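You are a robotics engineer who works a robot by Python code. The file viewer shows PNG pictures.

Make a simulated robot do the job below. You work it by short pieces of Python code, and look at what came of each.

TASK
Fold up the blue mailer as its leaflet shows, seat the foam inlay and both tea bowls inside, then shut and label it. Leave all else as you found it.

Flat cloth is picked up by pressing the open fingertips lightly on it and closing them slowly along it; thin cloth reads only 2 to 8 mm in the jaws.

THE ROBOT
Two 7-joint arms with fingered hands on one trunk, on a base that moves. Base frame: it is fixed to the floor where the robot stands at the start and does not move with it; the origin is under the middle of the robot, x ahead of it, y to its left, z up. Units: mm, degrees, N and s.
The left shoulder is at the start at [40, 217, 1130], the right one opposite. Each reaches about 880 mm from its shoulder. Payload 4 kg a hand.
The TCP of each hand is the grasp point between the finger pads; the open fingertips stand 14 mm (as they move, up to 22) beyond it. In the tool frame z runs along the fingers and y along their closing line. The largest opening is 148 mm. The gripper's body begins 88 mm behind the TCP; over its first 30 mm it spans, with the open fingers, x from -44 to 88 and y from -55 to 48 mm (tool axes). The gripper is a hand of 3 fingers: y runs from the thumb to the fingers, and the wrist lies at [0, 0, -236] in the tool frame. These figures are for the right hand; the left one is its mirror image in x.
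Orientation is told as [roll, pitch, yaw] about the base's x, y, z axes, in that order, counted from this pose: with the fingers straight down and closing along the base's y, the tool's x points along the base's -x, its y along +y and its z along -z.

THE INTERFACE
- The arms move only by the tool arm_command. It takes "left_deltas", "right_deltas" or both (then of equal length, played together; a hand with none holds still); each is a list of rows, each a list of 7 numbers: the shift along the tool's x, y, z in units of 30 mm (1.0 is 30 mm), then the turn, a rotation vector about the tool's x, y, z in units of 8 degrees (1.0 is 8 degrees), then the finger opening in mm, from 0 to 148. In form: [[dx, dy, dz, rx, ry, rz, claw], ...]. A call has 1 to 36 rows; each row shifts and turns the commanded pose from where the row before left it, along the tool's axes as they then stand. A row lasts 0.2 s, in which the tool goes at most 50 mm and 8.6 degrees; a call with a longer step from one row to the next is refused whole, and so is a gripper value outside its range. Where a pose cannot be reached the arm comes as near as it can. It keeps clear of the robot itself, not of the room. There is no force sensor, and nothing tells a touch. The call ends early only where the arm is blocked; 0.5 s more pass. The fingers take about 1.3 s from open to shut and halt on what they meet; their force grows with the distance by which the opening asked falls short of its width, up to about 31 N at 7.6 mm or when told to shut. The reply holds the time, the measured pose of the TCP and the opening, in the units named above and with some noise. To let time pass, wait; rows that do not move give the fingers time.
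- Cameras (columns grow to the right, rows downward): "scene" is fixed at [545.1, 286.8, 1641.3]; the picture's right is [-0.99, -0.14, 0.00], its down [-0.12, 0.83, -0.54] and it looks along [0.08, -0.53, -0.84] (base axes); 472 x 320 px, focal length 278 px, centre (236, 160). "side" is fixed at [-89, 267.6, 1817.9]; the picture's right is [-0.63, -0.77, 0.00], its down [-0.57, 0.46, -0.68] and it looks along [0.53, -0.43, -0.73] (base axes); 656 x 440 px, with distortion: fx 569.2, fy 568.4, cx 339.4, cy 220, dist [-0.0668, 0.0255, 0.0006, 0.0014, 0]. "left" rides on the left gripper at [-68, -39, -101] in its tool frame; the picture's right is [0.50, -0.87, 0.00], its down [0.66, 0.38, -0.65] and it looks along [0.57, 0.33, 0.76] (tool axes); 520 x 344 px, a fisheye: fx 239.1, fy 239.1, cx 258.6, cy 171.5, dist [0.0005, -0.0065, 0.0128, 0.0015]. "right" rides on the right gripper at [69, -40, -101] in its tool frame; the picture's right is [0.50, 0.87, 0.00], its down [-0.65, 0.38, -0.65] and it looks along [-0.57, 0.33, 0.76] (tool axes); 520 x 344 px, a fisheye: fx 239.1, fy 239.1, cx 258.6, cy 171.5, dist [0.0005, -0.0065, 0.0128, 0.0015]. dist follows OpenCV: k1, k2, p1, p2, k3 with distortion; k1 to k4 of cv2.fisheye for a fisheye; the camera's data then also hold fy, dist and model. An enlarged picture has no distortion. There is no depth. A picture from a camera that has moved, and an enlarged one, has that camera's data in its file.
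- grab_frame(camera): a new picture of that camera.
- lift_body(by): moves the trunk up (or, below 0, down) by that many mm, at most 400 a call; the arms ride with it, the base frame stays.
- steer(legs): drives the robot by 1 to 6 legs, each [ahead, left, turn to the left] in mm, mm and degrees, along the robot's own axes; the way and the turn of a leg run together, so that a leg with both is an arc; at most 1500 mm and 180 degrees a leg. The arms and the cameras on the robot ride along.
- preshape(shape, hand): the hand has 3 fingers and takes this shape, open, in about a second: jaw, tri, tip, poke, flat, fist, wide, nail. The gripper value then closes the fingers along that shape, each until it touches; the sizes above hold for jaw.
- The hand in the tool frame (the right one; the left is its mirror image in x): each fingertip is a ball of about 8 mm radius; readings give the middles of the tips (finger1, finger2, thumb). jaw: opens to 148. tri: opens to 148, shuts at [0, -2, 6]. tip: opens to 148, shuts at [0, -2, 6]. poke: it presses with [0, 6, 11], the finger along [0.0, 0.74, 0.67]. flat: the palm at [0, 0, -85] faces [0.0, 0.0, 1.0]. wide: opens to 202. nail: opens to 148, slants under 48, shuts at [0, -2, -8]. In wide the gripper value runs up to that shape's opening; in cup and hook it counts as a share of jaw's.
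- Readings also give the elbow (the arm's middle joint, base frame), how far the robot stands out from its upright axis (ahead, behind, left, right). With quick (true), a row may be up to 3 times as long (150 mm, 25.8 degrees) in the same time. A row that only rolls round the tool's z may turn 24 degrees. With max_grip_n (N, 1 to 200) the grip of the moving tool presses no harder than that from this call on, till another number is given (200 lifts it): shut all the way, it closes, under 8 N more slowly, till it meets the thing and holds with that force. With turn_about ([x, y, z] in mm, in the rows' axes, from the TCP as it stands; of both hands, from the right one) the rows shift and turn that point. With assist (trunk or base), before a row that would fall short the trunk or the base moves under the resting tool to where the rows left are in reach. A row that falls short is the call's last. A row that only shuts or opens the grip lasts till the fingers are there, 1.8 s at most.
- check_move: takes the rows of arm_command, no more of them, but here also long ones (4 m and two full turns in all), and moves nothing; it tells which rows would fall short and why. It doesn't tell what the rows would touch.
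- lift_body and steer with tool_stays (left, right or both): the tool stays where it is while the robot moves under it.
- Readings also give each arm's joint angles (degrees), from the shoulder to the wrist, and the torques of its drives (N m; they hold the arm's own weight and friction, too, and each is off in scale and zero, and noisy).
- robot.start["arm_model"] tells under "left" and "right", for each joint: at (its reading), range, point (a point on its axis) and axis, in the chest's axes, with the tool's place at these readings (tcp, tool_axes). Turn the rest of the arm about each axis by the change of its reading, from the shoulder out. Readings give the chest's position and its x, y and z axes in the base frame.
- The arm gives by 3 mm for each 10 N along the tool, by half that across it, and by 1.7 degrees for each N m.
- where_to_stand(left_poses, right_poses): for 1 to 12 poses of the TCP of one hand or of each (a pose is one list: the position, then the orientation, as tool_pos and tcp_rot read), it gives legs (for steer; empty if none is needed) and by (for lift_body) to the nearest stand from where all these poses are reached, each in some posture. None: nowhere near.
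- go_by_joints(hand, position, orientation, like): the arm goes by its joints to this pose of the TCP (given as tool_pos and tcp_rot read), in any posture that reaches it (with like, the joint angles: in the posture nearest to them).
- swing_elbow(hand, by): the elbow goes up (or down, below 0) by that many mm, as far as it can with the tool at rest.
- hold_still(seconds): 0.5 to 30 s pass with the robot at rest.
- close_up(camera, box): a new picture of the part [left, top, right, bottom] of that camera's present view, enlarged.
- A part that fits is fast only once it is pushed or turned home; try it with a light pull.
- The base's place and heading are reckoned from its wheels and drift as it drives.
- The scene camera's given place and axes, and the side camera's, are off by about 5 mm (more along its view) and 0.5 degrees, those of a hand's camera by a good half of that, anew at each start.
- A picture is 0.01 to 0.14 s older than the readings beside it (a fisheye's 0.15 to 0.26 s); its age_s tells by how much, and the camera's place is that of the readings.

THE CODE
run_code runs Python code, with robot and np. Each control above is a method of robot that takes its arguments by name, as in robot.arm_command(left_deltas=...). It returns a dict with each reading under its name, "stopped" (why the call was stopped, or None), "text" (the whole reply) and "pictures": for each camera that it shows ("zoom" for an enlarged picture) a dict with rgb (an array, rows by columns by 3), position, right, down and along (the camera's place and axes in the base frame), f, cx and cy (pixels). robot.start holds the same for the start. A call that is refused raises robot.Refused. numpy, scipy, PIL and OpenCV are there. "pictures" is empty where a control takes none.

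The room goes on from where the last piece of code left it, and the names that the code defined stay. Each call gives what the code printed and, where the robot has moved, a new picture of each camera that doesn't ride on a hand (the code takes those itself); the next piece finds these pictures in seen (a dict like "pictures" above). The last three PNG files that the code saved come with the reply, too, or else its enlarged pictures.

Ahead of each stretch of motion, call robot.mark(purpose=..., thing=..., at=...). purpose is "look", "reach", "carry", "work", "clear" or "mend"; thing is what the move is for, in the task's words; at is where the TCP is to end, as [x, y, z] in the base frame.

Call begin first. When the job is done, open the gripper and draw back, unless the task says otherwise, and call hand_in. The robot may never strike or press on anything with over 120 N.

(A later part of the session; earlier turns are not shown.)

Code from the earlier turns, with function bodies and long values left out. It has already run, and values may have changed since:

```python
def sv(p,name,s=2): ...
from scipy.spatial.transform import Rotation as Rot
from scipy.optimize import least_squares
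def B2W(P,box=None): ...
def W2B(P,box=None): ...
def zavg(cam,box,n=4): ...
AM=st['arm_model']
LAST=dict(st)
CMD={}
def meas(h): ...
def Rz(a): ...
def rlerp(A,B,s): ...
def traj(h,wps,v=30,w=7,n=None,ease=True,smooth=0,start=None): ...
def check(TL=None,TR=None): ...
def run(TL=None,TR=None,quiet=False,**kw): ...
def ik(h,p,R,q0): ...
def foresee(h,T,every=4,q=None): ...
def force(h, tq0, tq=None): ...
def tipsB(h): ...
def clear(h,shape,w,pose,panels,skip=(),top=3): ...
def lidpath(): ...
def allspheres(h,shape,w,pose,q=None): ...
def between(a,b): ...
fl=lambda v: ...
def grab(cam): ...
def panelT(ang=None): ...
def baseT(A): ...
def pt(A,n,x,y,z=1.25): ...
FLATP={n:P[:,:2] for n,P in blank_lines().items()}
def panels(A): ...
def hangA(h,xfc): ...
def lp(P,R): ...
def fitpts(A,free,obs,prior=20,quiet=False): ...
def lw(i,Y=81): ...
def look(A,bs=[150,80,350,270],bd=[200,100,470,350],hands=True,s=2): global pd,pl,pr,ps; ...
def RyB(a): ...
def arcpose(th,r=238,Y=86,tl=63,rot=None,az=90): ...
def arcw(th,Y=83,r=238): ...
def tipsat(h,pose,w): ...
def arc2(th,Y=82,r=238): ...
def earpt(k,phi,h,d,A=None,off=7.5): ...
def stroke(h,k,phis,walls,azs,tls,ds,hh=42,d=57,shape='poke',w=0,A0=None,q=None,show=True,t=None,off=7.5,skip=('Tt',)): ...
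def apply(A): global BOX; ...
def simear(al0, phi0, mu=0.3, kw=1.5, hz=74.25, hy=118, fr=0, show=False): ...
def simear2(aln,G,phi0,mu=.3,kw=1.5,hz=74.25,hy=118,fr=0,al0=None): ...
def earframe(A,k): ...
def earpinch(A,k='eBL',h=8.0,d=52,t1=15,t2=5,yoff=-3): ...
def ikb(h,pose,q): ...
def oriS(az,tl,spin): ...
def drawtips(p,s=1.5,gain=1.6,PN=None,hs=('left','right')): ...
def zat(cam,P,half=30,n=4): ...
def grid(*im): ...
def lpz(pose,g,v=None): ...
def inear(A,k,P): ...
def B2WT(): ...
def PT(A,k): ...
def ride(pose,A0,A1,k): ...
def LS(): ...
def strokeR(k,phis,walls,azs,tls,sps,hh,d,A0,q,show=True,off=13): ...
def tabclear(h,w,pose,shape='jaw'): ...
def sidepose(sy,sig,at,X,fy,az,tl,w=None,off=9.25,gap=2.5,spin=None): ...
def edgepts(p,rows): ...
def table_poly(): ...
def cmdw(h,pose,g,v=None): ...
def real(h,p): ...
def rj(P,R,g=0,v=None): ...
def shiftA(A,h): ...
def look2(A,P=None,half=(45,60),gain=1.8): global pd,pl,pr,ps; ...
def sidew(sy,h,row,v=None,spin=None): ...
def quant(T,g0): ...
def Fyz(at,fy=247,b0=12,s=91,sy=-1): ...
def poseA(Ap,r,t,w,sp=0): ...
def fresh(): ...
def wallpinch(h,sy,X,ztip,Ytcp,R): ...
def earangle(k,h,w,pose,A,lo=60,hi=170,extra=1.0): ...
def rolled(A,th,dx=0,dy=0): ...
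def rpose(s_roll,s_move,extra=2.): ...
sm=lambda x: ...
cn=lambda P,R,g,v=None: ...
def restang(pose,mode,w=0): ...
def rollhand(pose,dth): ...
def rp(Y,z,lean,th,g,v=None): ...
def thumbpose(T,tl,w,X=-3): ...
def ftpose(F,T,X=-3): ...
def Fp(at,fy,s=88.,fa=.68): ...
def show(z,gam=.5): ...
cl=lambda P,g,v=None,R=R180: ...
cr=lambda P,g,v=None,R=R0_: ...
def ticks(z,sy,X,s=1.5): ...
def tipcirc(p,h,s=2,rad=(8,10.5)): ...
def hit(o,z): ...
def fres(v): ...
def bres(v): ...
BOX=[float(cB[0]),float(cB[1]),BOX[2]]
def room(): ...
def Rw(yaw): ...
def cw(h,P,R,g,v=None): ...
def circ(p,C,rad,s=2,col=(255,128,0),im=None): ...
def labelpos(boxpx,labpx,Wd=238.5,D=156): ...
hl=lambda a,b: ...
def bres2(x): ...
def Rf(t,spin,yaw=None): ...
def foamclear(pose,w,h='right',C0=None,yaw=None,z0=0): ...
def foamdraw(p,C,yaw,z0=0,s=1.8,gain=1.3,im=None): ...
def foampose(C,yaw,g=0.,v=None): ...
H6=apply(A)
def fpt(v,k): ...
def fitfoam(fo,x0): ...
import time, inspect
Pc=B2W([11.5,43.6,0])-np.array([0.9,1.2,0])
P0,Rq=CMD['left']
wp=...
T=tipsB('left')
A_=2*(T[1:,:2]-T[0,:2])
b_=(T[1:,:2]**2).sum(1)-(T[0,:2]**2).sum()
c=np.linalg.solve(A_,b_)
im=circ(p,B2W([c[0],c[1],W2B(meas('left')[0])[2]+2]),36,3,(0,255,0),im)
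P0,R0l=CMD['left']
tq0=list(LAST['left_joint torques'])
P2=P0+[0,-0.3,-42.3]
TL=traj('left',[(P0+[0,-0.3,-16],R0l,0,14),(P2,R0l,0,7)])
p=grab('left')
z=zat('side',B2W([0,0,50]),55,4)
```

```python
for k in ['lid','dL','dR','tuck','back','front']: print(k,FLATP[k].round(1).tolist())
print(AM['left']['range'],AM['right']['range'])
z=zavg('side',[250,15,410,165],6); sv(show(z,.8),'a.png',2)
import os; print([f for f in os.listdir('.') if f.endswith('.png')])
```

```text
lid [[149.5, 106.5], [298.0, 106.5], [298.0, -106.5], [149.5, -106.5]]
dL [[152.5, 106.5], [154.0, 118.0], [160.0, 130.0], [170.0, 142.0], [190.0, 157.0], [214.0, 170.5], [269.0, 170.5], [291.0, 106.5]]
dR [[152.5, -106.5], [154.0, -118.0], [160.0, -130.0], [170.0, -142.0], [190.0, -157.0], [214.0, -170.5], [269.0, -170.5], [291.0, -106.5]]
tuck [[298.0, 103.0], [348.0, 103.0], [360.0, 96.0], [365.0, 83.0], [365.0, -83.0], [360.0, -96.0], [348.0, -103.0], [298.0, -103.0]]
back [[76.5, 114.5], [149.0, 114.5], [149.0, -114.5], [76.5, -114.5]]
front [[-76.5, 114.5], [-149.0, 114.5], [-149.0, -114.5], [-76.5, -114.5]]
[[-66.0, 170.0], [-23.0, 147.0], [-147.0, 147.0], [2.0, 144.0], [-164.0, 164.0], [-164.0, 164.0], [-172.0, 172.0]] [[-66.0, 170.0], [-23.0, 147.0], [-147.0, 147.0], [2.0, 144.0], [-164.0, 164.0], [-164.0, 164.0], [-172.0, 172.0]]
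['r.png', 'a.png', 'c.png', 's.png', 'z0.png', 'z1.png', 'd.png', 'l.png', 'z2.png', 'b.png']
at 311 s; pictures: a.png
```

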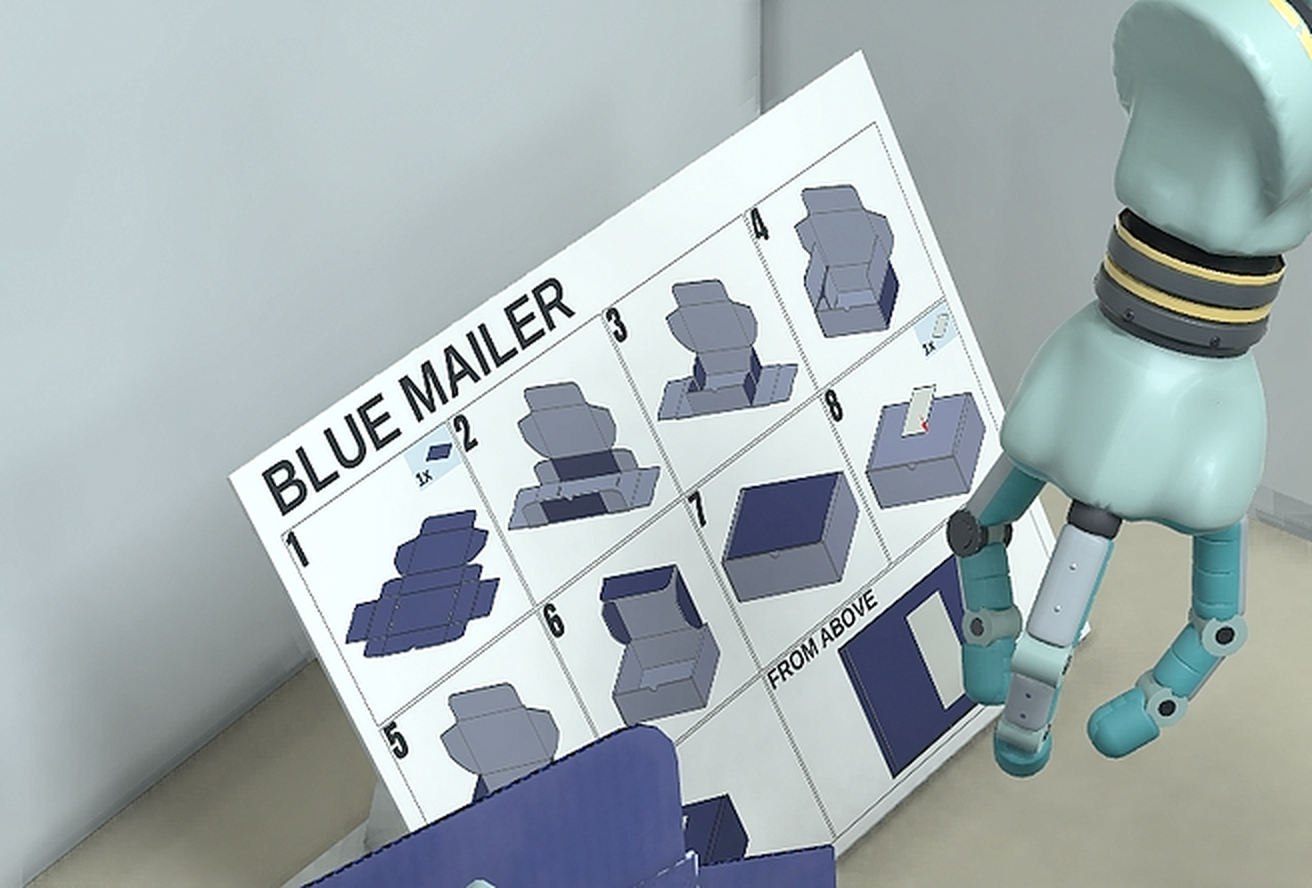

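```python
SY={'left':1,'right':-1}; DK={'left':'dL','right':'dR'}
def pinch(A,k,xy,wdir,thumb_out=True,back=0,off=0):
    # wdir: direction from tips to wrist in flat coords
    M=PT(A,k); z=-np.array([wdir[0],wdir[1],0.]); z/=np.linalg.norm(z); y=np.array([0,0,1. if thumb_out else -1.]); R=M[:3,:3]@np.c_[np.cross(y,z),y,z]
    P=(M@[xy[0],xy[1],1.25+off,1])[:3]; return P-R@np.array([0,-1.0,6+back]),R
def dpin(h,A,al=20,u=110,d=52,back=0):
    return pinch(A,DK[h],(149.5+u,SY[h]*(106.5+d)),(np.cos(np.radians(al)),SY[h]*np.sin(np.radians(al))),True,back)
RM=room()
for h in('left','right'):
    q=np.array(LAST[h+'_joint angles'])
    for al in (20,):
      for th,w,back in((0,36,40),(0,36,0),(0,0,0),(30,0,0),(60,0,0),(95,0,0),(95,30,0)):
        A=dict(H6,dL=th,dR=th); ps_=dpin(h,A,al,back=back); q,e,el=ik(h,ps_[0],ps_[1],q)
        print(h,al,th,w,W2B(ps_[0]).round(0),clear(h,'jaw',w,ps_,panels(A),skip=[('',[DK[h]])] if w==0 else (),top=2),q.round(0),round(e,1),el.round(0))
A=dict(H6,dL=95,dR=95); print(between(allspheres('left','jaw',30,dpin('left',A)),allspheres('right','jaw',30,dpin('right',A))))
```

```text
left 20 0 36 [ 95. 174. 227.] [(21.6, 'At', 'dL'), (37.9, 'At', 'lid')] [106.  29. -98.  75. -90. 100.  13.] 0.0 [ 428.  235. 1224.]
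left 20 0 36 [ 92. 161. 189.] [(4.7, 'At', 'dL'), (24.3, 'Ad', 'lid')] [102.  29. -98.  78. -91.  95.  18.] 0.0 [ 434.  234. 1202.]
left 20 0 0 [ 92. 161. 189.] [(31.8, 'Am', 'lid'), (33.4, 'Am', 'tuck')] [102.  29. -98.  78. -91.  95.  18.] 0.0 [ 434.  234. 1202.]
left 20 30 0 [ 65. 153. 192.] [(31.8, 'Am', 'lid'), (32.1, 'Am', 'tuck')] [ 100.   34.  -90.   97. -105.   92.   65.] 0.0 [ 422.  262. 1190.]
left 20 60 0 [ 46. 133. 193.] [(30.4, 'Am', 'tuck'), (31.8, 'Am', 'lid')] [  96.   30.  -82.  106. -124.  104.  103.] 0.1 [ 435.  241. 1174.]
left 20 95 0 [ 40. 101. 194.] [(22.6, 'Am', 'tuck'), (26.5, 'Am', 'lid')] [  94.   19.  -79.  104. -143.  126.  133.] 0.1 [ 461.  172. 1167.]
left 20 95 30 [ 40. 101. 194.] [(3.2, 'At', 'dL'), (15.4, 'Am', 'tuck')] [  94.   19.  -79.  104. -143.  126.  133.] 0.1 [ 461.  172. 1167.]
right 20 0 36 [  95. -174.  227.] [(21.6, 'Bt', 'dR'), (37.9, 'Bt', 'lid')] [ 113.   41. -110.   75.  -84.  101.    1.] 0.0 [ 382. -567. 1239.]
right 20 0 36 [  92. -161.  189.] [(4.7, 'Bt', 'dR'), (24.3, 'Bd', 'lid')] [ 109.   41. -109.   79.  -84.   95.    6.] 0.0 [ 387. -569. 1220.]
right 20 0 0 [  92. -161.  189.] [(31.8, 'Bm', 'lid'), (33.4, 'Bm', 'tuck')] [ 109.   41. -109.   79.  -84.   95.    6.] 0.0 [ 387. -569. 1220.]
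right 20 30 0 [  65. -153.  192.] [(31.8, 'Bm', 'lid'), (32.1, 'Bm', 'tuck')] [ 111.   48. -106.   98.  -93.   85.   54.] 0.0 [ 357. -602. 1222.]
right 20 60 0 [  46. -133.  193.] [(30.4, 'Bm', 'tuck'), (31.8, 'Bm', 'lid')] [ 109.   47. -100.  111. -109.   89.   99.] 0.0 [ 362. -598. 1220.]
right 20 95 0 [  40. -101.  194.] [(22.6, 'Bm', 'tuck'), (26.5, 'Bm', 'lid')] [ 104.   37.  -92.  113. -127.  109.  136.] 0.0 [ 406. -548. 1209.]
right 20 95 30 [  40. -101.  194.] [(3.2, 'Bt', 'dR'), (15.4, 'Bm', 'tuck')] [ 104.   37.  -92.  113. -127.  109.  136.] 0.0 [ 406. -548. 1209.]
(71.5, 'wrist', 'wrist')
at 311 s; pictures: none, as the robot has not moved
```

```python
HG=pt(H6,'lid',149.5,0); print(HG)
PSI0=180-H6['back']-H6['lid']; print(PSI0)
def Aof(psi,d=0,t=0,base=None):
    base=base or H6; return dict(base,lid=180-base['back']-psi,dL=d,dR=d,tuck=t)
def lidco(P,psi,HG_=None):
    # box point -> (u,y,depth)
    a=np.radians(psi); v=np.atleast_2d(P)-(HG if HG_ is None else HG_)*[1,0,1]
    return np.c_[v@[-np.cos(a),0,np.sin(a)],v[:,1],v@[-np.sin(a),0,-np.cos(a)]]
RB=9.25
def flapang(a,dep):
    rho=np.hypot(a,dep); return np.degrees(np.arctan2(dep,a)+np.arcsin(min(RB/rho,1))),np.sqrt(max(rho**2-RB**2,0))
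def tipT(w): 
    r_=8+w/2; return np.array([[0,-r_,6],[r_*.866,r_/2,6],[-r_*.866,r_/2,6]])  # left: thumb(dust), A(lid), B(tuck)
def state(p,R,w,psi):
    L=lidco(p+tipT(w)@R.T,psi); td,d=flapang(L[0,1]-106.5,L[0,2]); tt,dt=flapang(L[2,0]-148.5,L[2,2])
    return dict(td=td,d=d,ud=L[0,0],ul=L[1,0],yl=L[1,1],gap=-L[1,2]-RB,tt=tt,dt=dt,yt=L[2,1])
SCH=[(95,36,None,None),(94,45,None,None),(92,58,None,None),(89,72,None,None),(85,86,None,None),(80,96,0,None),(70,96,0,None),(60,96,0,None),(50,94,0,None),(40,None,0,100),(31,None,0,103),(23,None,0,103)]
SH=np.array([-421.,168,328]); SH2=np.array([-430.,266,328])
def RnomB(psi):
    a=np.radians(psi); U_=np.array([-np.cos(a),0,np.sin(a)]); N_=np.array([np.sin(a),0,np.cos(a)]); Y_=np.array([0,1.,0])
    z=-(U_+N_+Y_)/3**.5; y=-(2*Y_-U_-N_); y/=np.linalg.norm(y); return np.c_[np.cross(y,z),y,z],HG*[1,0,1]+U_*125+Y_*83-N_*23
def unpack(x):
    out=[]
    for i,s in enumerate(SCH):
        R,p=RnomB(s[0]); out.append((p+x[1+6*i:4+6*i],Rot.from_rotvec(x[4+6*i:7+6*i]/60).as_matrix()@R))
    return x[0],out
def resB(x,reach=590):
    w,PP=unpack(x); r=[]; S=[state(p,R,w,s[0]) for (p,R),s in zip(PP,SCH)]; pos=lambda v: max(v,0)
    for i,((p,R),s,st) in enumerate(zip(PP,SCH,S)):
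        psi,td,gap,tt=s
        if td is not None:
            r+=[(st['td']-td)*2,pos(st['d']-46)*2,pos(33-st['d'])*2,pos(st['ud']-(141.5-22*st['d']/64-11))*2,pos(75-st['ud'])*2]
        else: r+=[pos(st['td']-94)]
        r+=[(st['gap']-gap)*3 if gap is not None else pos(2-st['gap'])*3]
        if gap is not None: r+=[pos(st['yl']-95)*2,pos(st['ul']-138)*2,pos(90-st['ul'])*2]
        if tt is not None: r+=[(st['tt']-tt)*2]
        else: r+=[pos(st['tt']-103)*2]
        if i==0: r+=[pos(st['tt']-44)*2]
        r+=[pos(st['yt']-91)*2,pos(st['dt']-48)*2,pos(30-st['dt'])*2]
        Tt=p+tipT(w)@R.T; r+=[pos(89-Tt[0,2])*2,pos(89-Tt[2,2])*2]
        wr=p-236*R[:,2]; r+=[pos(np.linalg.norm(wr-SH)-reach)*.3,pos(np.linalg.norm(wr-SH2)-reach)*.3,pos(110-wr[1])*.3,pos(-140-wr[0])*.3]
        if i:
            s0=S[i-1]
            if td is not None: r+=[(st['d']-s0['d'])*1.2,(st['ud']-s0['ud'])*.35]
            r+=[(st['dt']-s0['dt'])*.7,(st['yt']-s0['yt'])*.25,pos(s0['tt']-st['tt'])]
            if gap is not None and SCH[i-1][2] is not None: r+=[(st['ul']-s0['ul'])*1.,(st['yl']-s0['yl'])*.3]
            r+=list(Rot.from_matrix(R@PP[i-1][1].T).as_rotvec(degrees=True)*.25)
        if 0<i<len(PP)-1:
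            r+=list((PP[i+1][0]-2*p+PP[i-1][0])*.15); r+=list((Rot.from_matrix(PP[i+1][1]@R.T).as_rotvec(degrees=True)-Rot.from_matrix(R@PP[i-1][1].T).as_rotvec(degrees=True))*.4)
    return np.array(r)
x0=np.r_[64,np.zeros(6*len(SCH))]
t0=time.time(); sol=least_squares(resB,x0,max_nfev=40); print(sol.cost,time.time()-t0)
w,PP=unpack(sol.x); print('w',w)
for (p,R),s in zip(PP,SCH):
    st=state(p,R,w,s[0]); wr=p-236*R[:,2]; print(s[0],{k:round(float(v)) for k,v in st.items()},p.round(0),wr.round(0),round(np.linalg.norm(wr-SH)))
```

```text
[83.4  0.  73.9]
94.86836674645224
59.690911966353106 16.657620906829834
w 69.31875206668016
95 {'td': 36, 'd': 33, 'ud': 120, 'ul': 143, 'yl': 106, 'gap': 41, 'tt': 44, 'dt': 30, 'yt': 91} [105. 116. 223.] [154. 295. 369.] 590
94 {'td': 45, 'd': 33, 'ud': 117, 'ul': 140, 'yl': 98, 'gap': 32, 'tt': 61, 'dt': 32, 'yt': 87} [ 95. 112. 220.] [157. 280. 374.] 590
92 {'td': 58, 'd': 34, 'ud': 113, 'ul': 131, 'yl': 88, 'gap': 23, 'tt': 76, 'dt': 35, 'yt': 81} [ 82. 105. 215.] [158. 261. 375.] 588
89 {'td': 72, 'd': 35, 'ud': 108, 'ul': 120, 'yl': 77, 'gap': 15, 'tt': 87, 'dt': 39, 'yt': 73} [ 69.  96. 207.] [159. 239. 372.] 586
85 {'td': 86, 'd': 35, 'ud': 104, 'ul': 109, 'yl': 65, 'gap': 7, 'tt': 95, 'dt': 42, 'yt': 64} [ 55.  86. 198.] [159. 216. 366.] 584
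80 {'td': 96, 'd': 36, 'ud': 100, 'ul': 100, 'yl': 54, 'gap': 0, 'tt': 101, 'dt': 45, 'yt': 58} [ 42.  78. 189.] [155. 192. 361.] 578
70 {'td': 96, 'd': 35, 'ud': 101, 'ul': 99, 'yl': 54, 'gap': 0, 'tt': 100, 'dt': 43, 'yt': 58} [ 24.  77. 180.] [113. 189. 368.] 536
60 {'td': 96, 'd': 35, 'ud': 101, 'ul': 98, 'yl': 54, 'gap': 0, 'tt': 100, 'dt': 42, 'yt': 57} [  6.  77. 168.] [ 65. 187. 369.] 488
50 {'td': 94, 'd': 35, 'ud': 102, 'ul': 98, 'yl': 55, 'gap': 0, 'tt': 100, 'dt': 42, 'yt': 58} [ -9.  78. 154.] [ 16. 184. 363.] 438
40 {'td': 92, 'd': 33, 'ud': 103, 'ul': 97, 'yl': 54, 'gap': 0, 'tt': 100, 'dt': 41, 'yt': 58} [-21.  78. 138.] [-31. 176. 352.] 391
31 {'td': 90, 'd': 31, 'ud': 103, 'ul': 96, 'yl': 54, 'gap': 0, 'tt': 103, 'dt': 41, 'yt': 59} [-28.  78. 121.] [-73. 166. 335.] 348
23 {'td': 88, 'd': 28, 'ud': 104, 'ul': 96, 'yl': 53, 'gap': 0, 'tt': 103, 'dt': 41, 'yt': 60} [-33.  79. 106.] [-108.  155.  316.] 313
at 311 s; pictures: none, as the robot has not moved
```

```python
def pinch(A,k,xy,wdir,thumb_out=True,back=0,off=0):
    M=PT(A,k); z=-np.array([wdir[0],wdir[1],0.]); z/=np.linalg.norm(z); y=np.array([0,0,1. if thumb_out else -1.]); R=M[:3,:3]@np.c_[np.cross(y,z),y,z]
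    P=(M@[xy[0],xy[1],1.25+off,1])[:3]; return P-R@np.array([0,-2.5,6+back]),R
def dpin(h,A,al=20,u=108,d=48,back=0,off=0):
    return pinch(A,DK[h],(149.5+u,SY[h]*(106.5+d)),(np.cos(np.radians(al)),SY[h]*np.sin(np.radians(al))),True,back,off)
P0,R0l=CMD['left']
HL=dpin('left',H6,back=45,off=-3); HR=dpin('right',H6,back=45,off=-3)
Ta=traj('left',[(P0+[0,0,40],R0l,78,16)],start=(P0,R0l,78),ease=False)
wp=[cl([5,75,150],78,32,rlerp(R0l,HL[1],.2)),cl([20,165,222],60,38,rlerp(R0l,HL[1],.7)),cl([70,182,250],44,32,HL[1]),cmdw('left',HL,44,22)]
TL=quant(traj('left',wp,smooth=1,start=Ta[-1]),78)
TR=quant(traj('right',[cr([80,-195,255],44,20,HR[1]),cmdw('right',HR,44,15)],smooth=1,n=len(TL)),36)
print(len(TL),check(Ta+TL,[(CMD['right'][0],CMD['right'][1],36)]*len(Ta)+TR))
for h,T in(('left',TL),('right',TR)):
    print([clear(h,'jaw',t[2],(real(h,t[0]),t[1]),panels(H6),top=1)[0] for t in T])
foresee('left',TL,3)
```

```text
13 every row is in reach
left fingertips at the last pose, as now bent (base frame): [[610.0, 5.0, 1016.0], [610.0, -59.0, 1039.0], [667.0, -27.0, 1022.0]]
right fingertips at the last pose, as now bent (base frame): [[608.0, -389.0, 1018.0], [611.0, -347.0, 1033.0], [648.0, -369.0, 1022.0]]
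[(21.8, 'Tt', 'aL'), (34.1, 'Tt', 'aL'), (34.9, 'Tm', 'dL'), (30.6, 'Tm', 'dL'), (28.2, 'Tm', 'dL'), (28.6, 'Tm', 'dL'), (29.1, 'Td', 'dL'), (28.0, 'Tt', 'dL'), (28.3, 'Tt', 'dL'), (32.7, 'Tt', 'dL'), (33.0, 'Tt', 'dL'), (30.2, 'At', 'dL'), (23.5, 'At', 'dL')]
[(74.5, 'Tt', 'dR'), (69.8, 'Tt', 'dR'), (64.0, 'Tt', 'dR'), (58.8, 'Tt', 'dR'), (54.5, 'Tt', 'dR'), (50.7, 'Tt', 'dR'), (47.4, 'Tt', 'dR'), (44.0, 'Tt', 'dR'), (40.5, 'Tt', 'dR'), (36.8, 'Bt', 'dR'), (30.5, 'Bt', 'dR'), (25.7, 'Bt', 'dR'), (23.5, 'Bt', 'dR')]
0 [ 101.   11. -104.   94. -108.   92.  111.] 0.0 [ 466.  122. 1194.]
3 [ 106.   21. -100.  101. -102.   91.   91.] 0.0 [ 445.  189. 1228.]
6 [110.  32. -99. 100. -95.  92.  60.] 0.0 [ 414.  253. 1239.]
9 [110.  33. -99.  84. -88.  98.  23.] 0.0 [ 413.  254. 1240.]
12 [ 107.   28. -100.   73.  -88.   99.   13.] 0.1 [ 430.  228. 1230.]
at 311 s; pictures: scene, side
```

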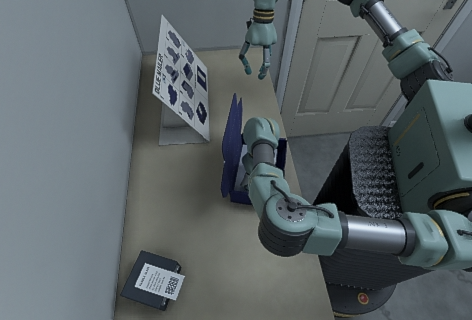

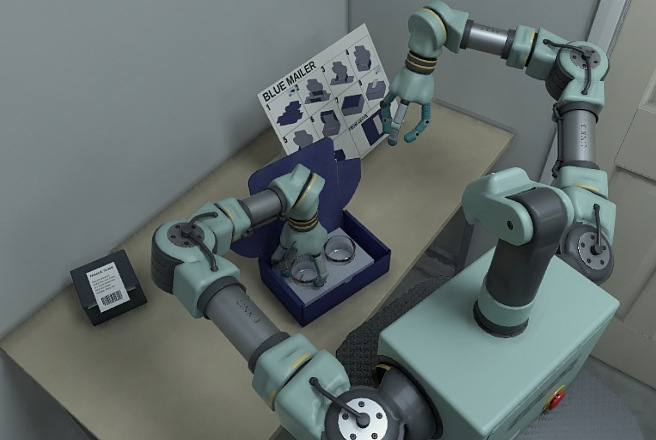

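```python
robot.mark(purpose='clear',thing='second tea bowl',at=fl(P0+[0,0,40]))
r=run([(P0,R0l,78)]+Ta,quiet=True)
robot.mark(purpose='reach',thing='dust flaps of the mailer lid',at=fl(TL[-1][0]))
r=run(TL,TR)
look2(H6,P=[60,0,150],half=(60,90))
```

```text
left box [100.2 169.7 228.7] err [ 0.6  0.3 -0.2] [ 0.  -0.3  0.2] w 44.3 q [107.  29. -99.  74. -89. 100.  14.] tq [19.99, -0.74, 6.8, -1.6, 0.31, 0.16, -0.03]
right box [ 100.1 -174.9  227.3] err [-0.5  0.5 -0.7] [0.3 0.2 0. ] w 43.3 q [ 112.   41. -109.   74.  -85.  102.   -0.] tq [18.37, -2.68, 6.24, -1.3, 0.21, 0.26, -0.06]
t 317.3 stopped None
at 317 s; pictures: scene, side, a.png, b.png, c.png
```

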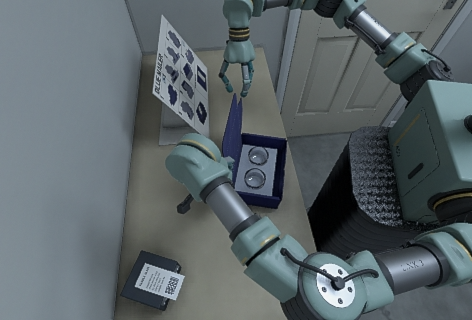

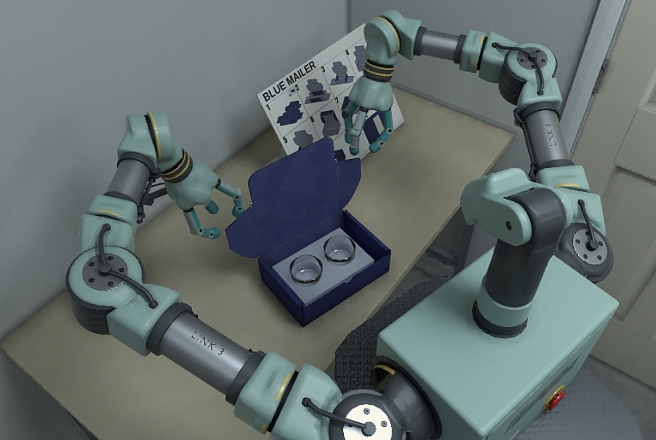

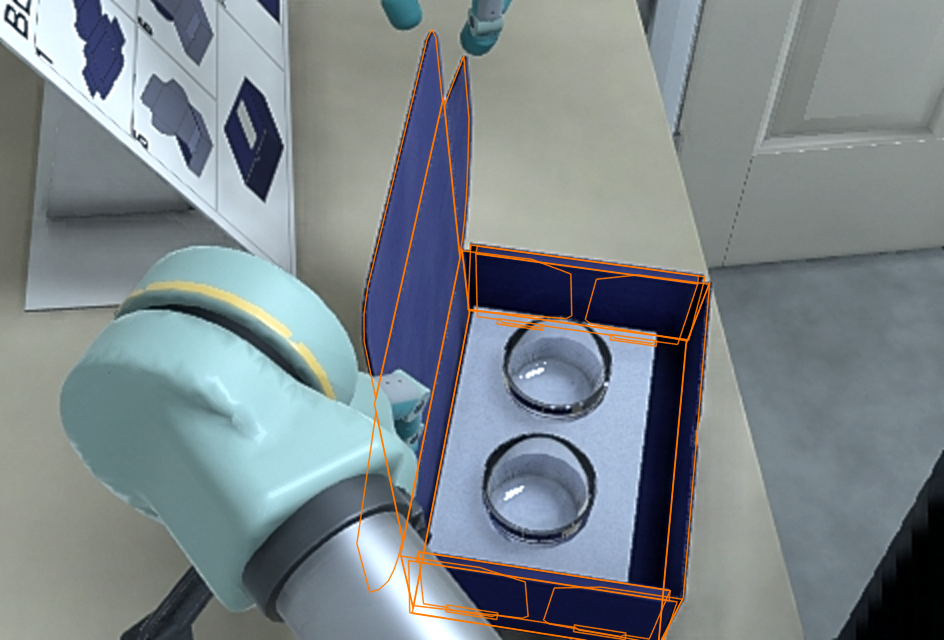

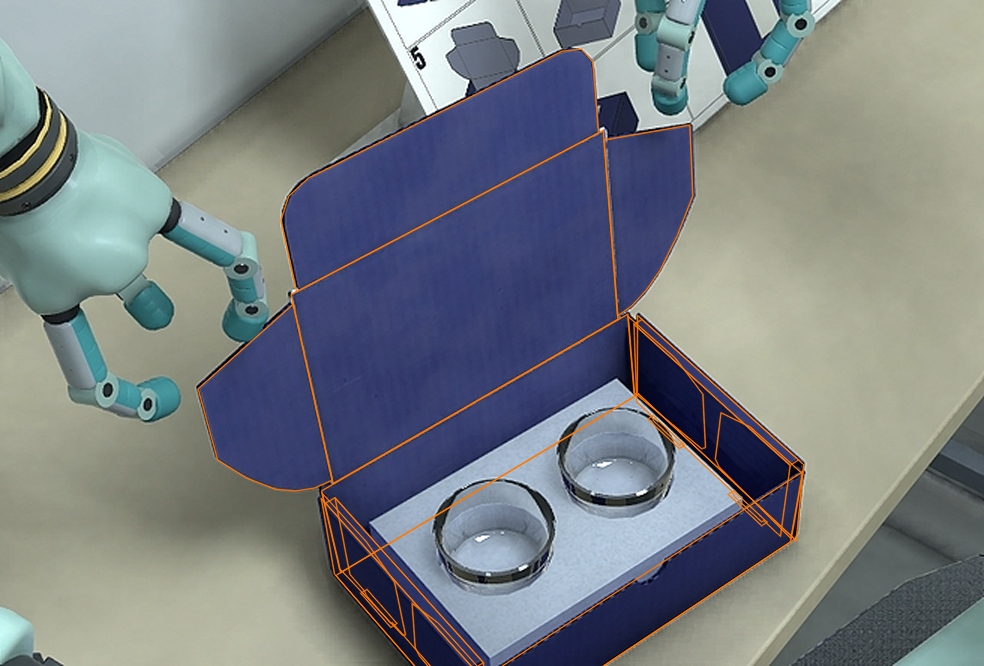

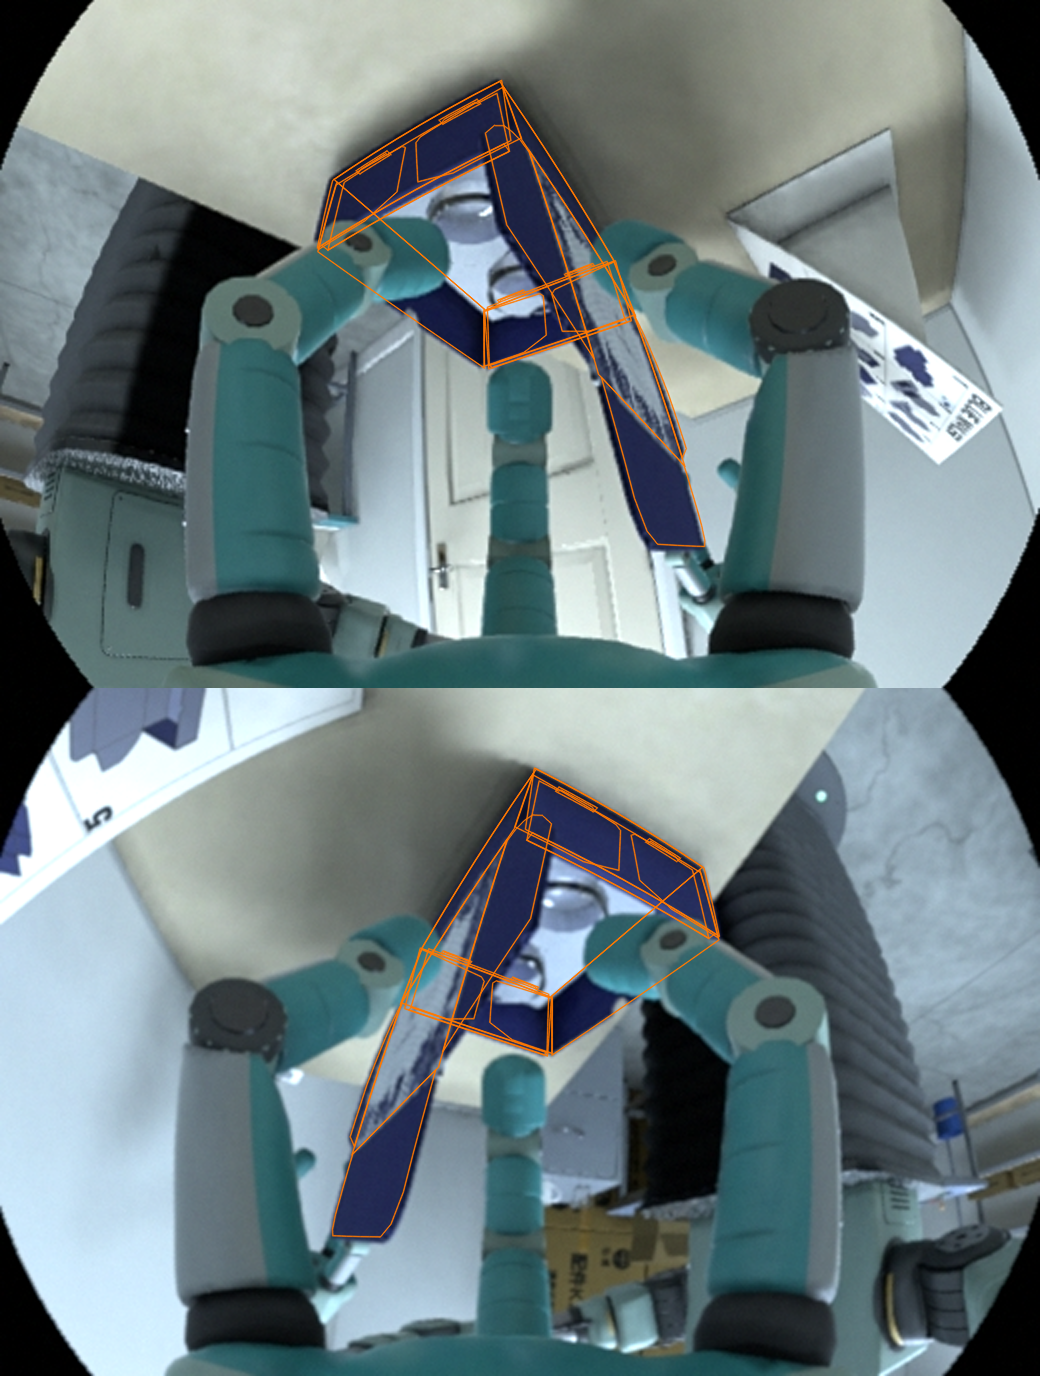

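```python
def both(f,n=None,**kw):
    W={h:f(h) for h in('left','right')}
    n=n or max(len(traj(h,W[h],**kw)) for h in W)
    return [traj(h,W[h],n=n,**kw) for h in('left','right')]
TL,TR=both(lambda h:[cmdw(h,dpin(h,H6,back=28,off=3),44,12),cmdw(h,dpin(h,H6,back=0,off=1.2),44,13)],smooth=.6)
for h,T in(('left',TL),('right',TR)): print([clear(h,'jaw',t[2],(real(h,t[0]),t[1]),panels(H6),top=1)[0] for t in T])
robot.mark(purpose='reach',thing='dust flaps of the mailer lid',at=fl(TL[-1][0]))
r=run(TL,TR,quiet=True)
r=run([TL[-1][:2]+(0,)],[TR[-1][:2]+(0,)],max_grip_n=12)
for h in SY: print(h,LAST[h+'_fingertips'],tipsB(h))
look2(H6,P=[60,0,150],half=(60,90))
```

```text
[(21.1, 'At', 'dL'), (16.8, 'At', 'dL'), (12.3, 'At', 'dL'), (10.2, 'At', 'dL'), (9.7, 'At', 'dL'), (9.4, 'At', 'dL')]
[(21.1, 'Bt', 'dR'), (16.8, 'Bt', 'dR'), (12.3, 'Bt', 'dR'), (10.2, 'Bt', 'dR'), (9.7, 'Bt', 'dR'), (9.4, 'Bt', 'dR')]
left box [ 92.1 154.9 187.9] err [0.2 0.8 0.7] [ 0.1 -0.3  0.2] w 3.2 q [103.  29. -98.  79. -90.  94.  20.] tq [19.9, -0.15, 6.98, -1.23, 0.25, 0.13, 0.01]
right box [  93.  -160.3  185.9] err [ 0.1 -0.2 -0.4] [0.2 0.2 0. ] w 0.1 q [ 109.   41. -110.   79.  -83.   94.    6.] tq [19.27, -0.78, 6.67, -0.61, 0.23, 0.14, 0.04]
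t 321.3 stopped None
left [[-5.9, 3.4, 5.0], [5.0, 2.9, 6.0], [0.1, -11.0, 6.3]] [[ 88.1 158.7 181.5]
 [ 88.9 148.1 184.2]
 [102.6 152.7 181.1]]
right [[6.1, 5.9, 5.5], [-5.9, 4.5, 5.0], [-1.1, -8.4, 5.8]] [[  86.5 -164.1  179.2]
 [  88.3 -153.   183.7]
 [ 100.9 -157.2  180.1]]
at 321 s; pictures: scene, side, a.png, b.png, c.png
```

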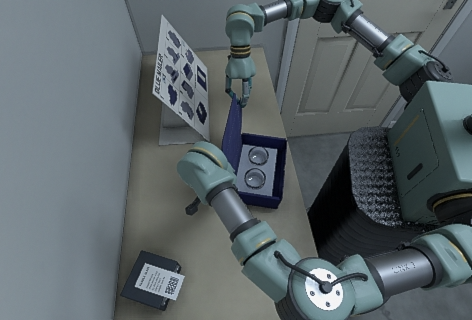

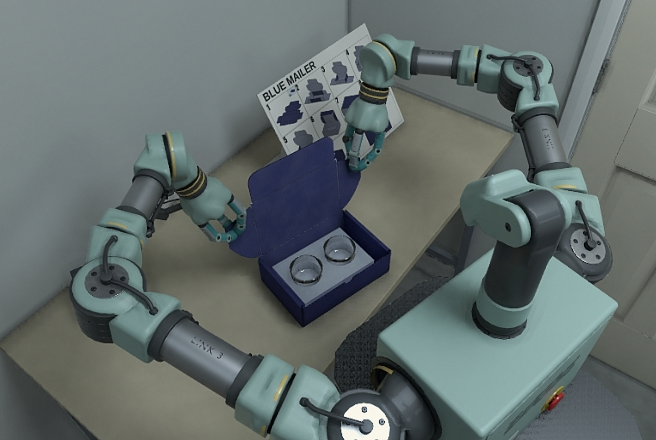

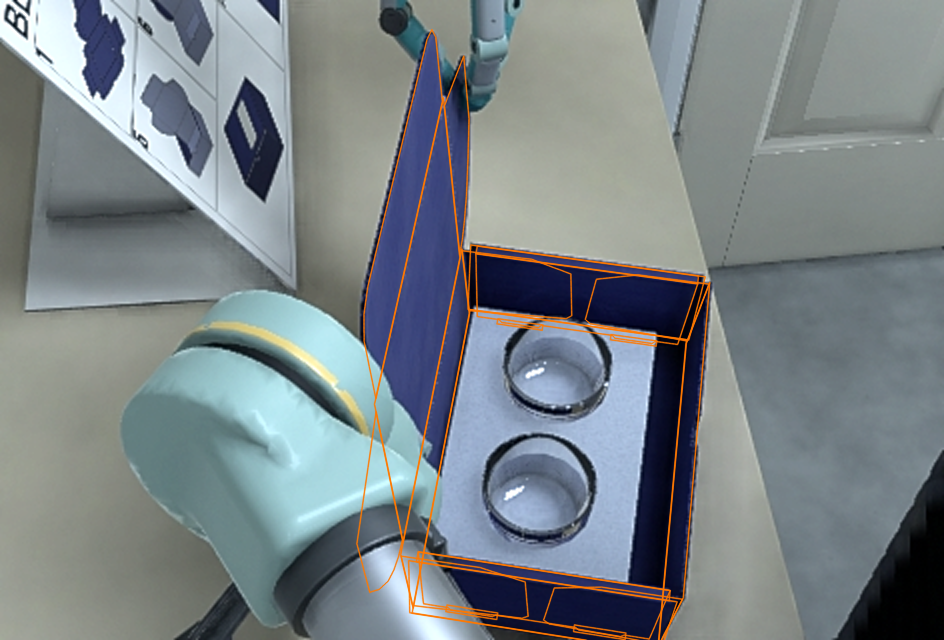

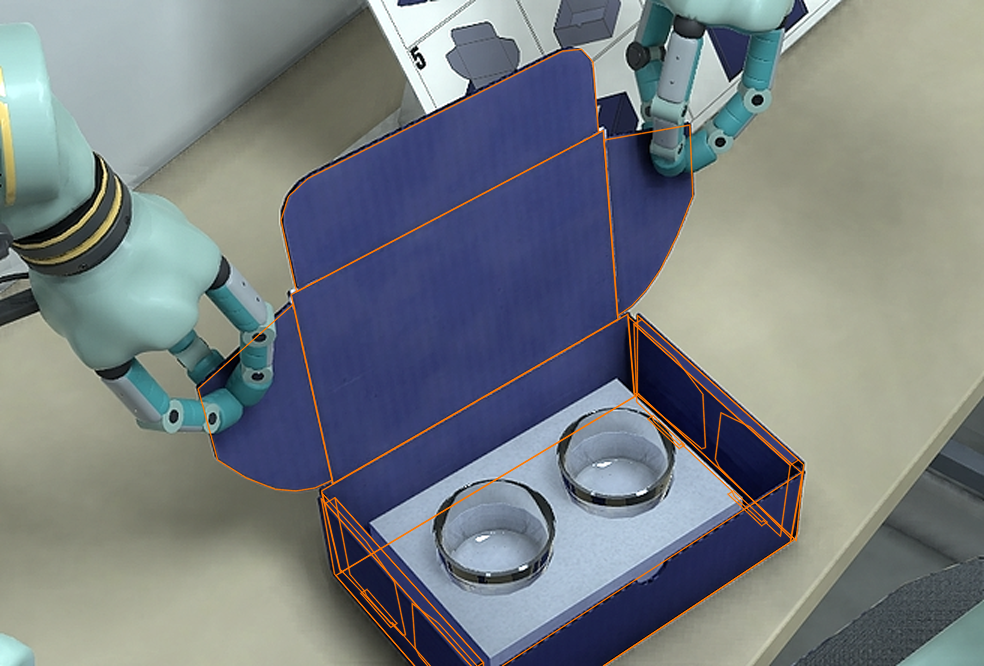

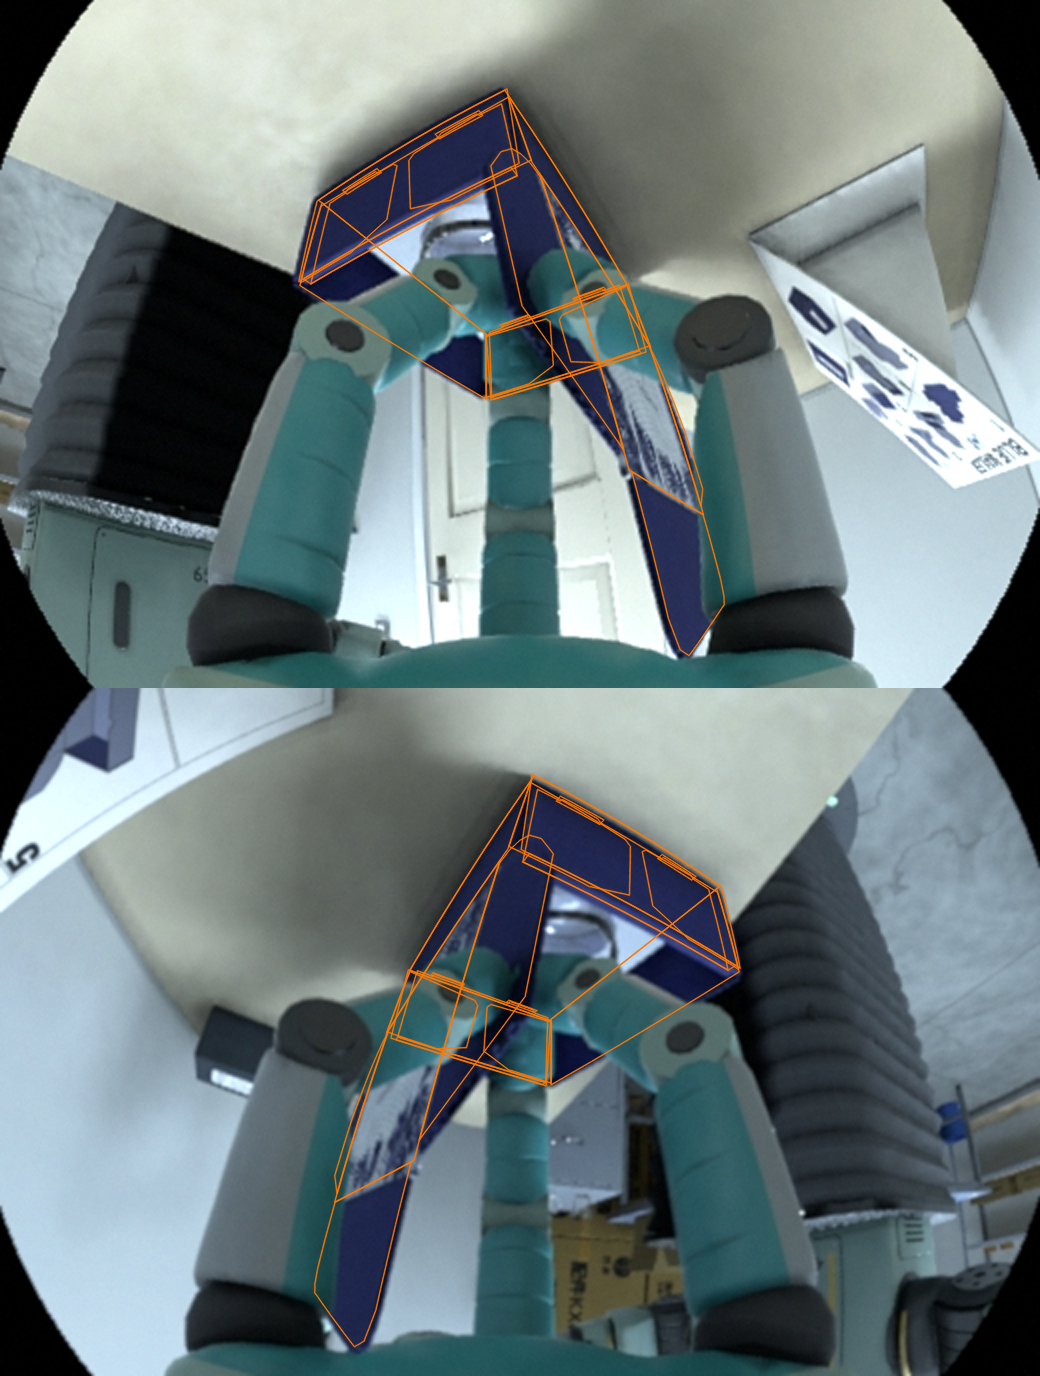

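```python
tqL=list(LAST['left_joint torques']); tqR=list(LAST['right_joint torques'])
def dpath(ths): return [[cmdw(h,dpin(h,dict(H6,dL=t,dR=t),off=1.2),0) for t in ths] for h in('left','right')]
TL,TR=dpath([2,6,12,19,26,33,40,47,53,57,59])
FL,FR=dpath([100]); print(check(*dpath(np.linspace(5,100,20))))
robot.mark(purpose='work',thing='dust flaps of the mailer lid',at=fl(FL[-1][0]))
r=run(TL,TR); print(force('left',tqL),force('right',tqR))
look2(dict(H6,dL=59,dR=59),P=[60,0,150],half=(60,90))
```

```text
every row is in reach
left fingertips at the last pose, as now bent (base frame): [[572.0, -105.0, 986.0], [582.0, -103.0, 988.0], [575.0, -90.0, 987.0]]
right fingertips at the last pose, as now bent (base frame): [[570.0, -286.0, 984.0], [581.0, -288.0, 987.0], [573.0, -301.0, 986.0]]
left box [ 50.4 128.5 191.4] err [-0.5  1.9  0.7] [-0.  -0.1  0.6] w 2.7 q [ 108.   30.  -99.  106. -110.   87.  110.] tq [16.14, -2.81, 7.61, -1.06, 0.13, -0.72, -0.04]
right box [  51.8 -134.   190.4] err [-0.1 -1.4  0.6] [-0.1  0.  -0.6] w 0.1 q [ 116.   46. -110.  110. -103.   81.  100.] tq [15.92, -4.43, 7.52, -0.43, 0.21, -0.61, -0.06]
t 324.0 stopped None
[-2.6  5.5  4.4] [-3.  -4.8  3.9]
at 324 s; pictures: scene, side, a.png, b.png, c.png
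```

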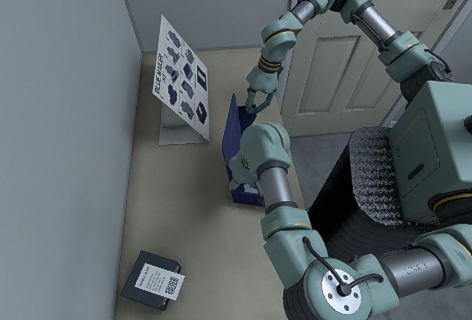

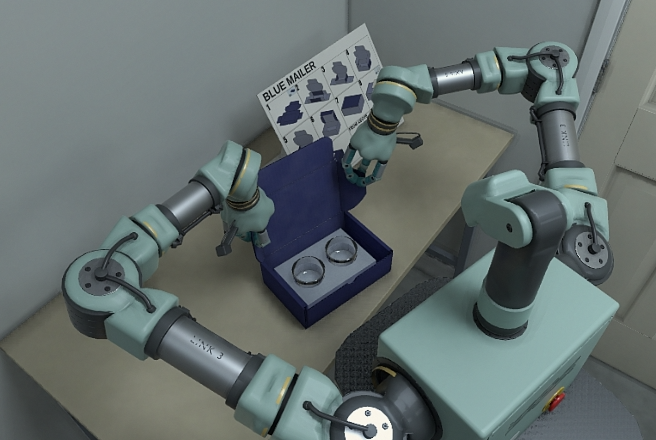

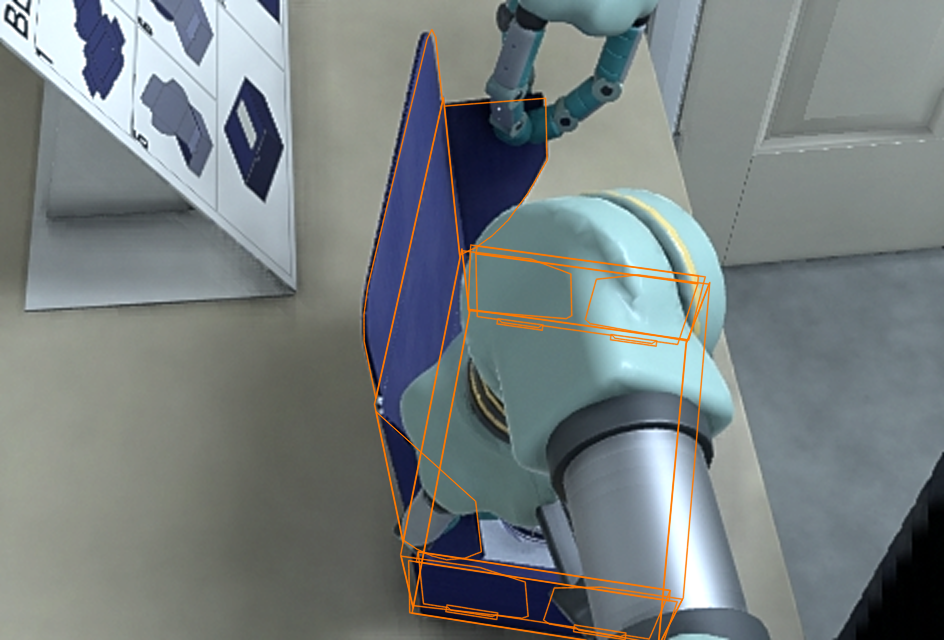

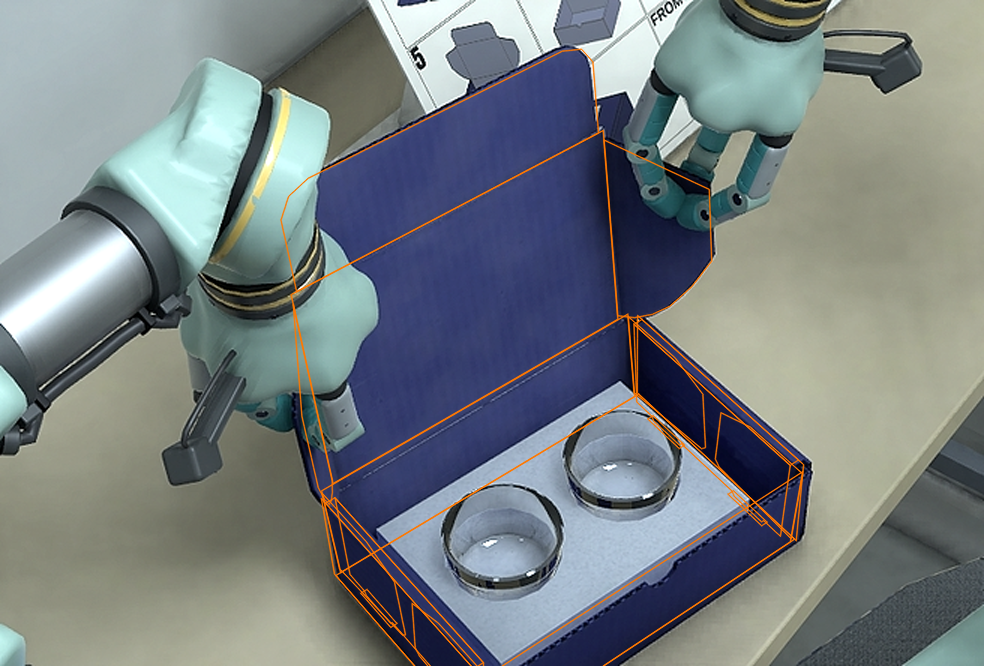

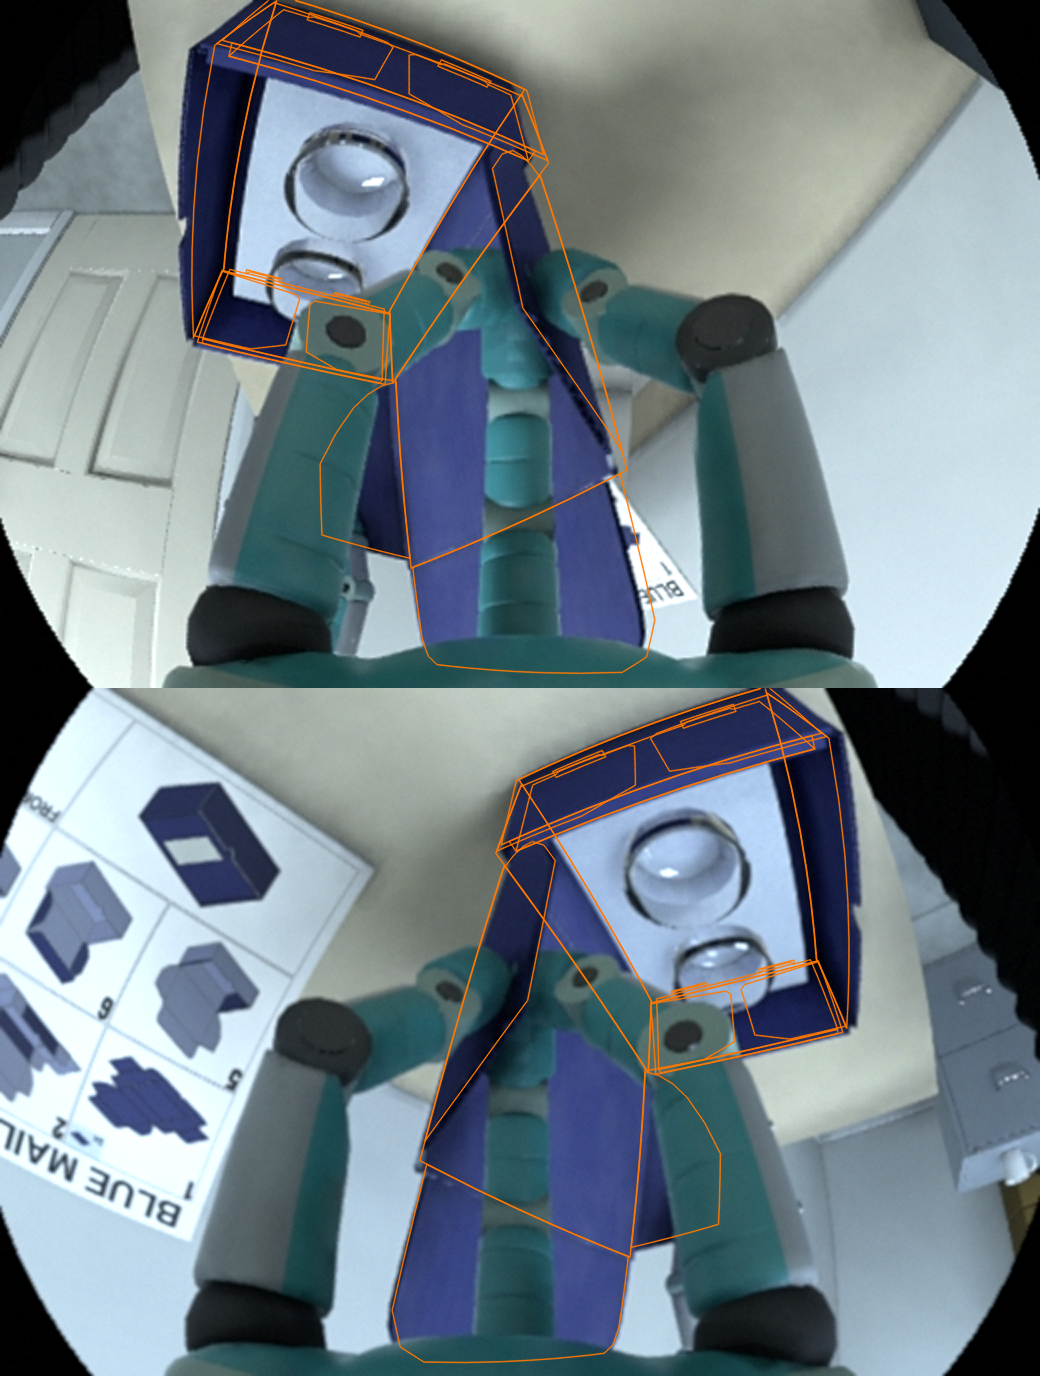

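```python
ths=[62,68,75,82,89,95,99,101]
TL,TR=dpath(ths)
ey=Rz(BOX[2])@np.array([0,1.,0])
TL=[(p+ey*1.5*min(1,(i+1)/3),R,g) for i,(p,R,g) in enumerate(TL)]; TR=[(p-ey*1.5*min(1,(i+1)/3),R,g) for i,(p,R,g) in enumerate(TR)]
r=run(TL,TR); print(force('left',tqL),force('right',tqR))
look2(dict(H6,dL=99,dR=99,x=-6,lid=-2),P=[60,0,150],half=(60,90))
```

```text
left box [ 47.   93.7 191.6] err [-0.3  1.4  0.6] [-0.  -0.1  0.2] w 2.6 q [ 110.   16. -100.  102. -119.  101.  153.] tq [17.24, -1.09, 6.55, -2.3, -0.19, -0.24, -0.03]
right box [ 48.2 -99.4 190.9] err [-0.1 -1.1  0.8] [ 0.1  0.2 -0.3] w 0.1 q [ 117.   33. -111.  111. -113.   92.  150.] tq [15.61, -1.79, 6.44, -1.66, -0.07, -0.39, -0.04]
t 325.9 stopped None
[-3.   0.8  3.5] [-3.3 -1.6  4.9]
at 326 s; pictures: scene, side, a.png, b.png, c.png
```

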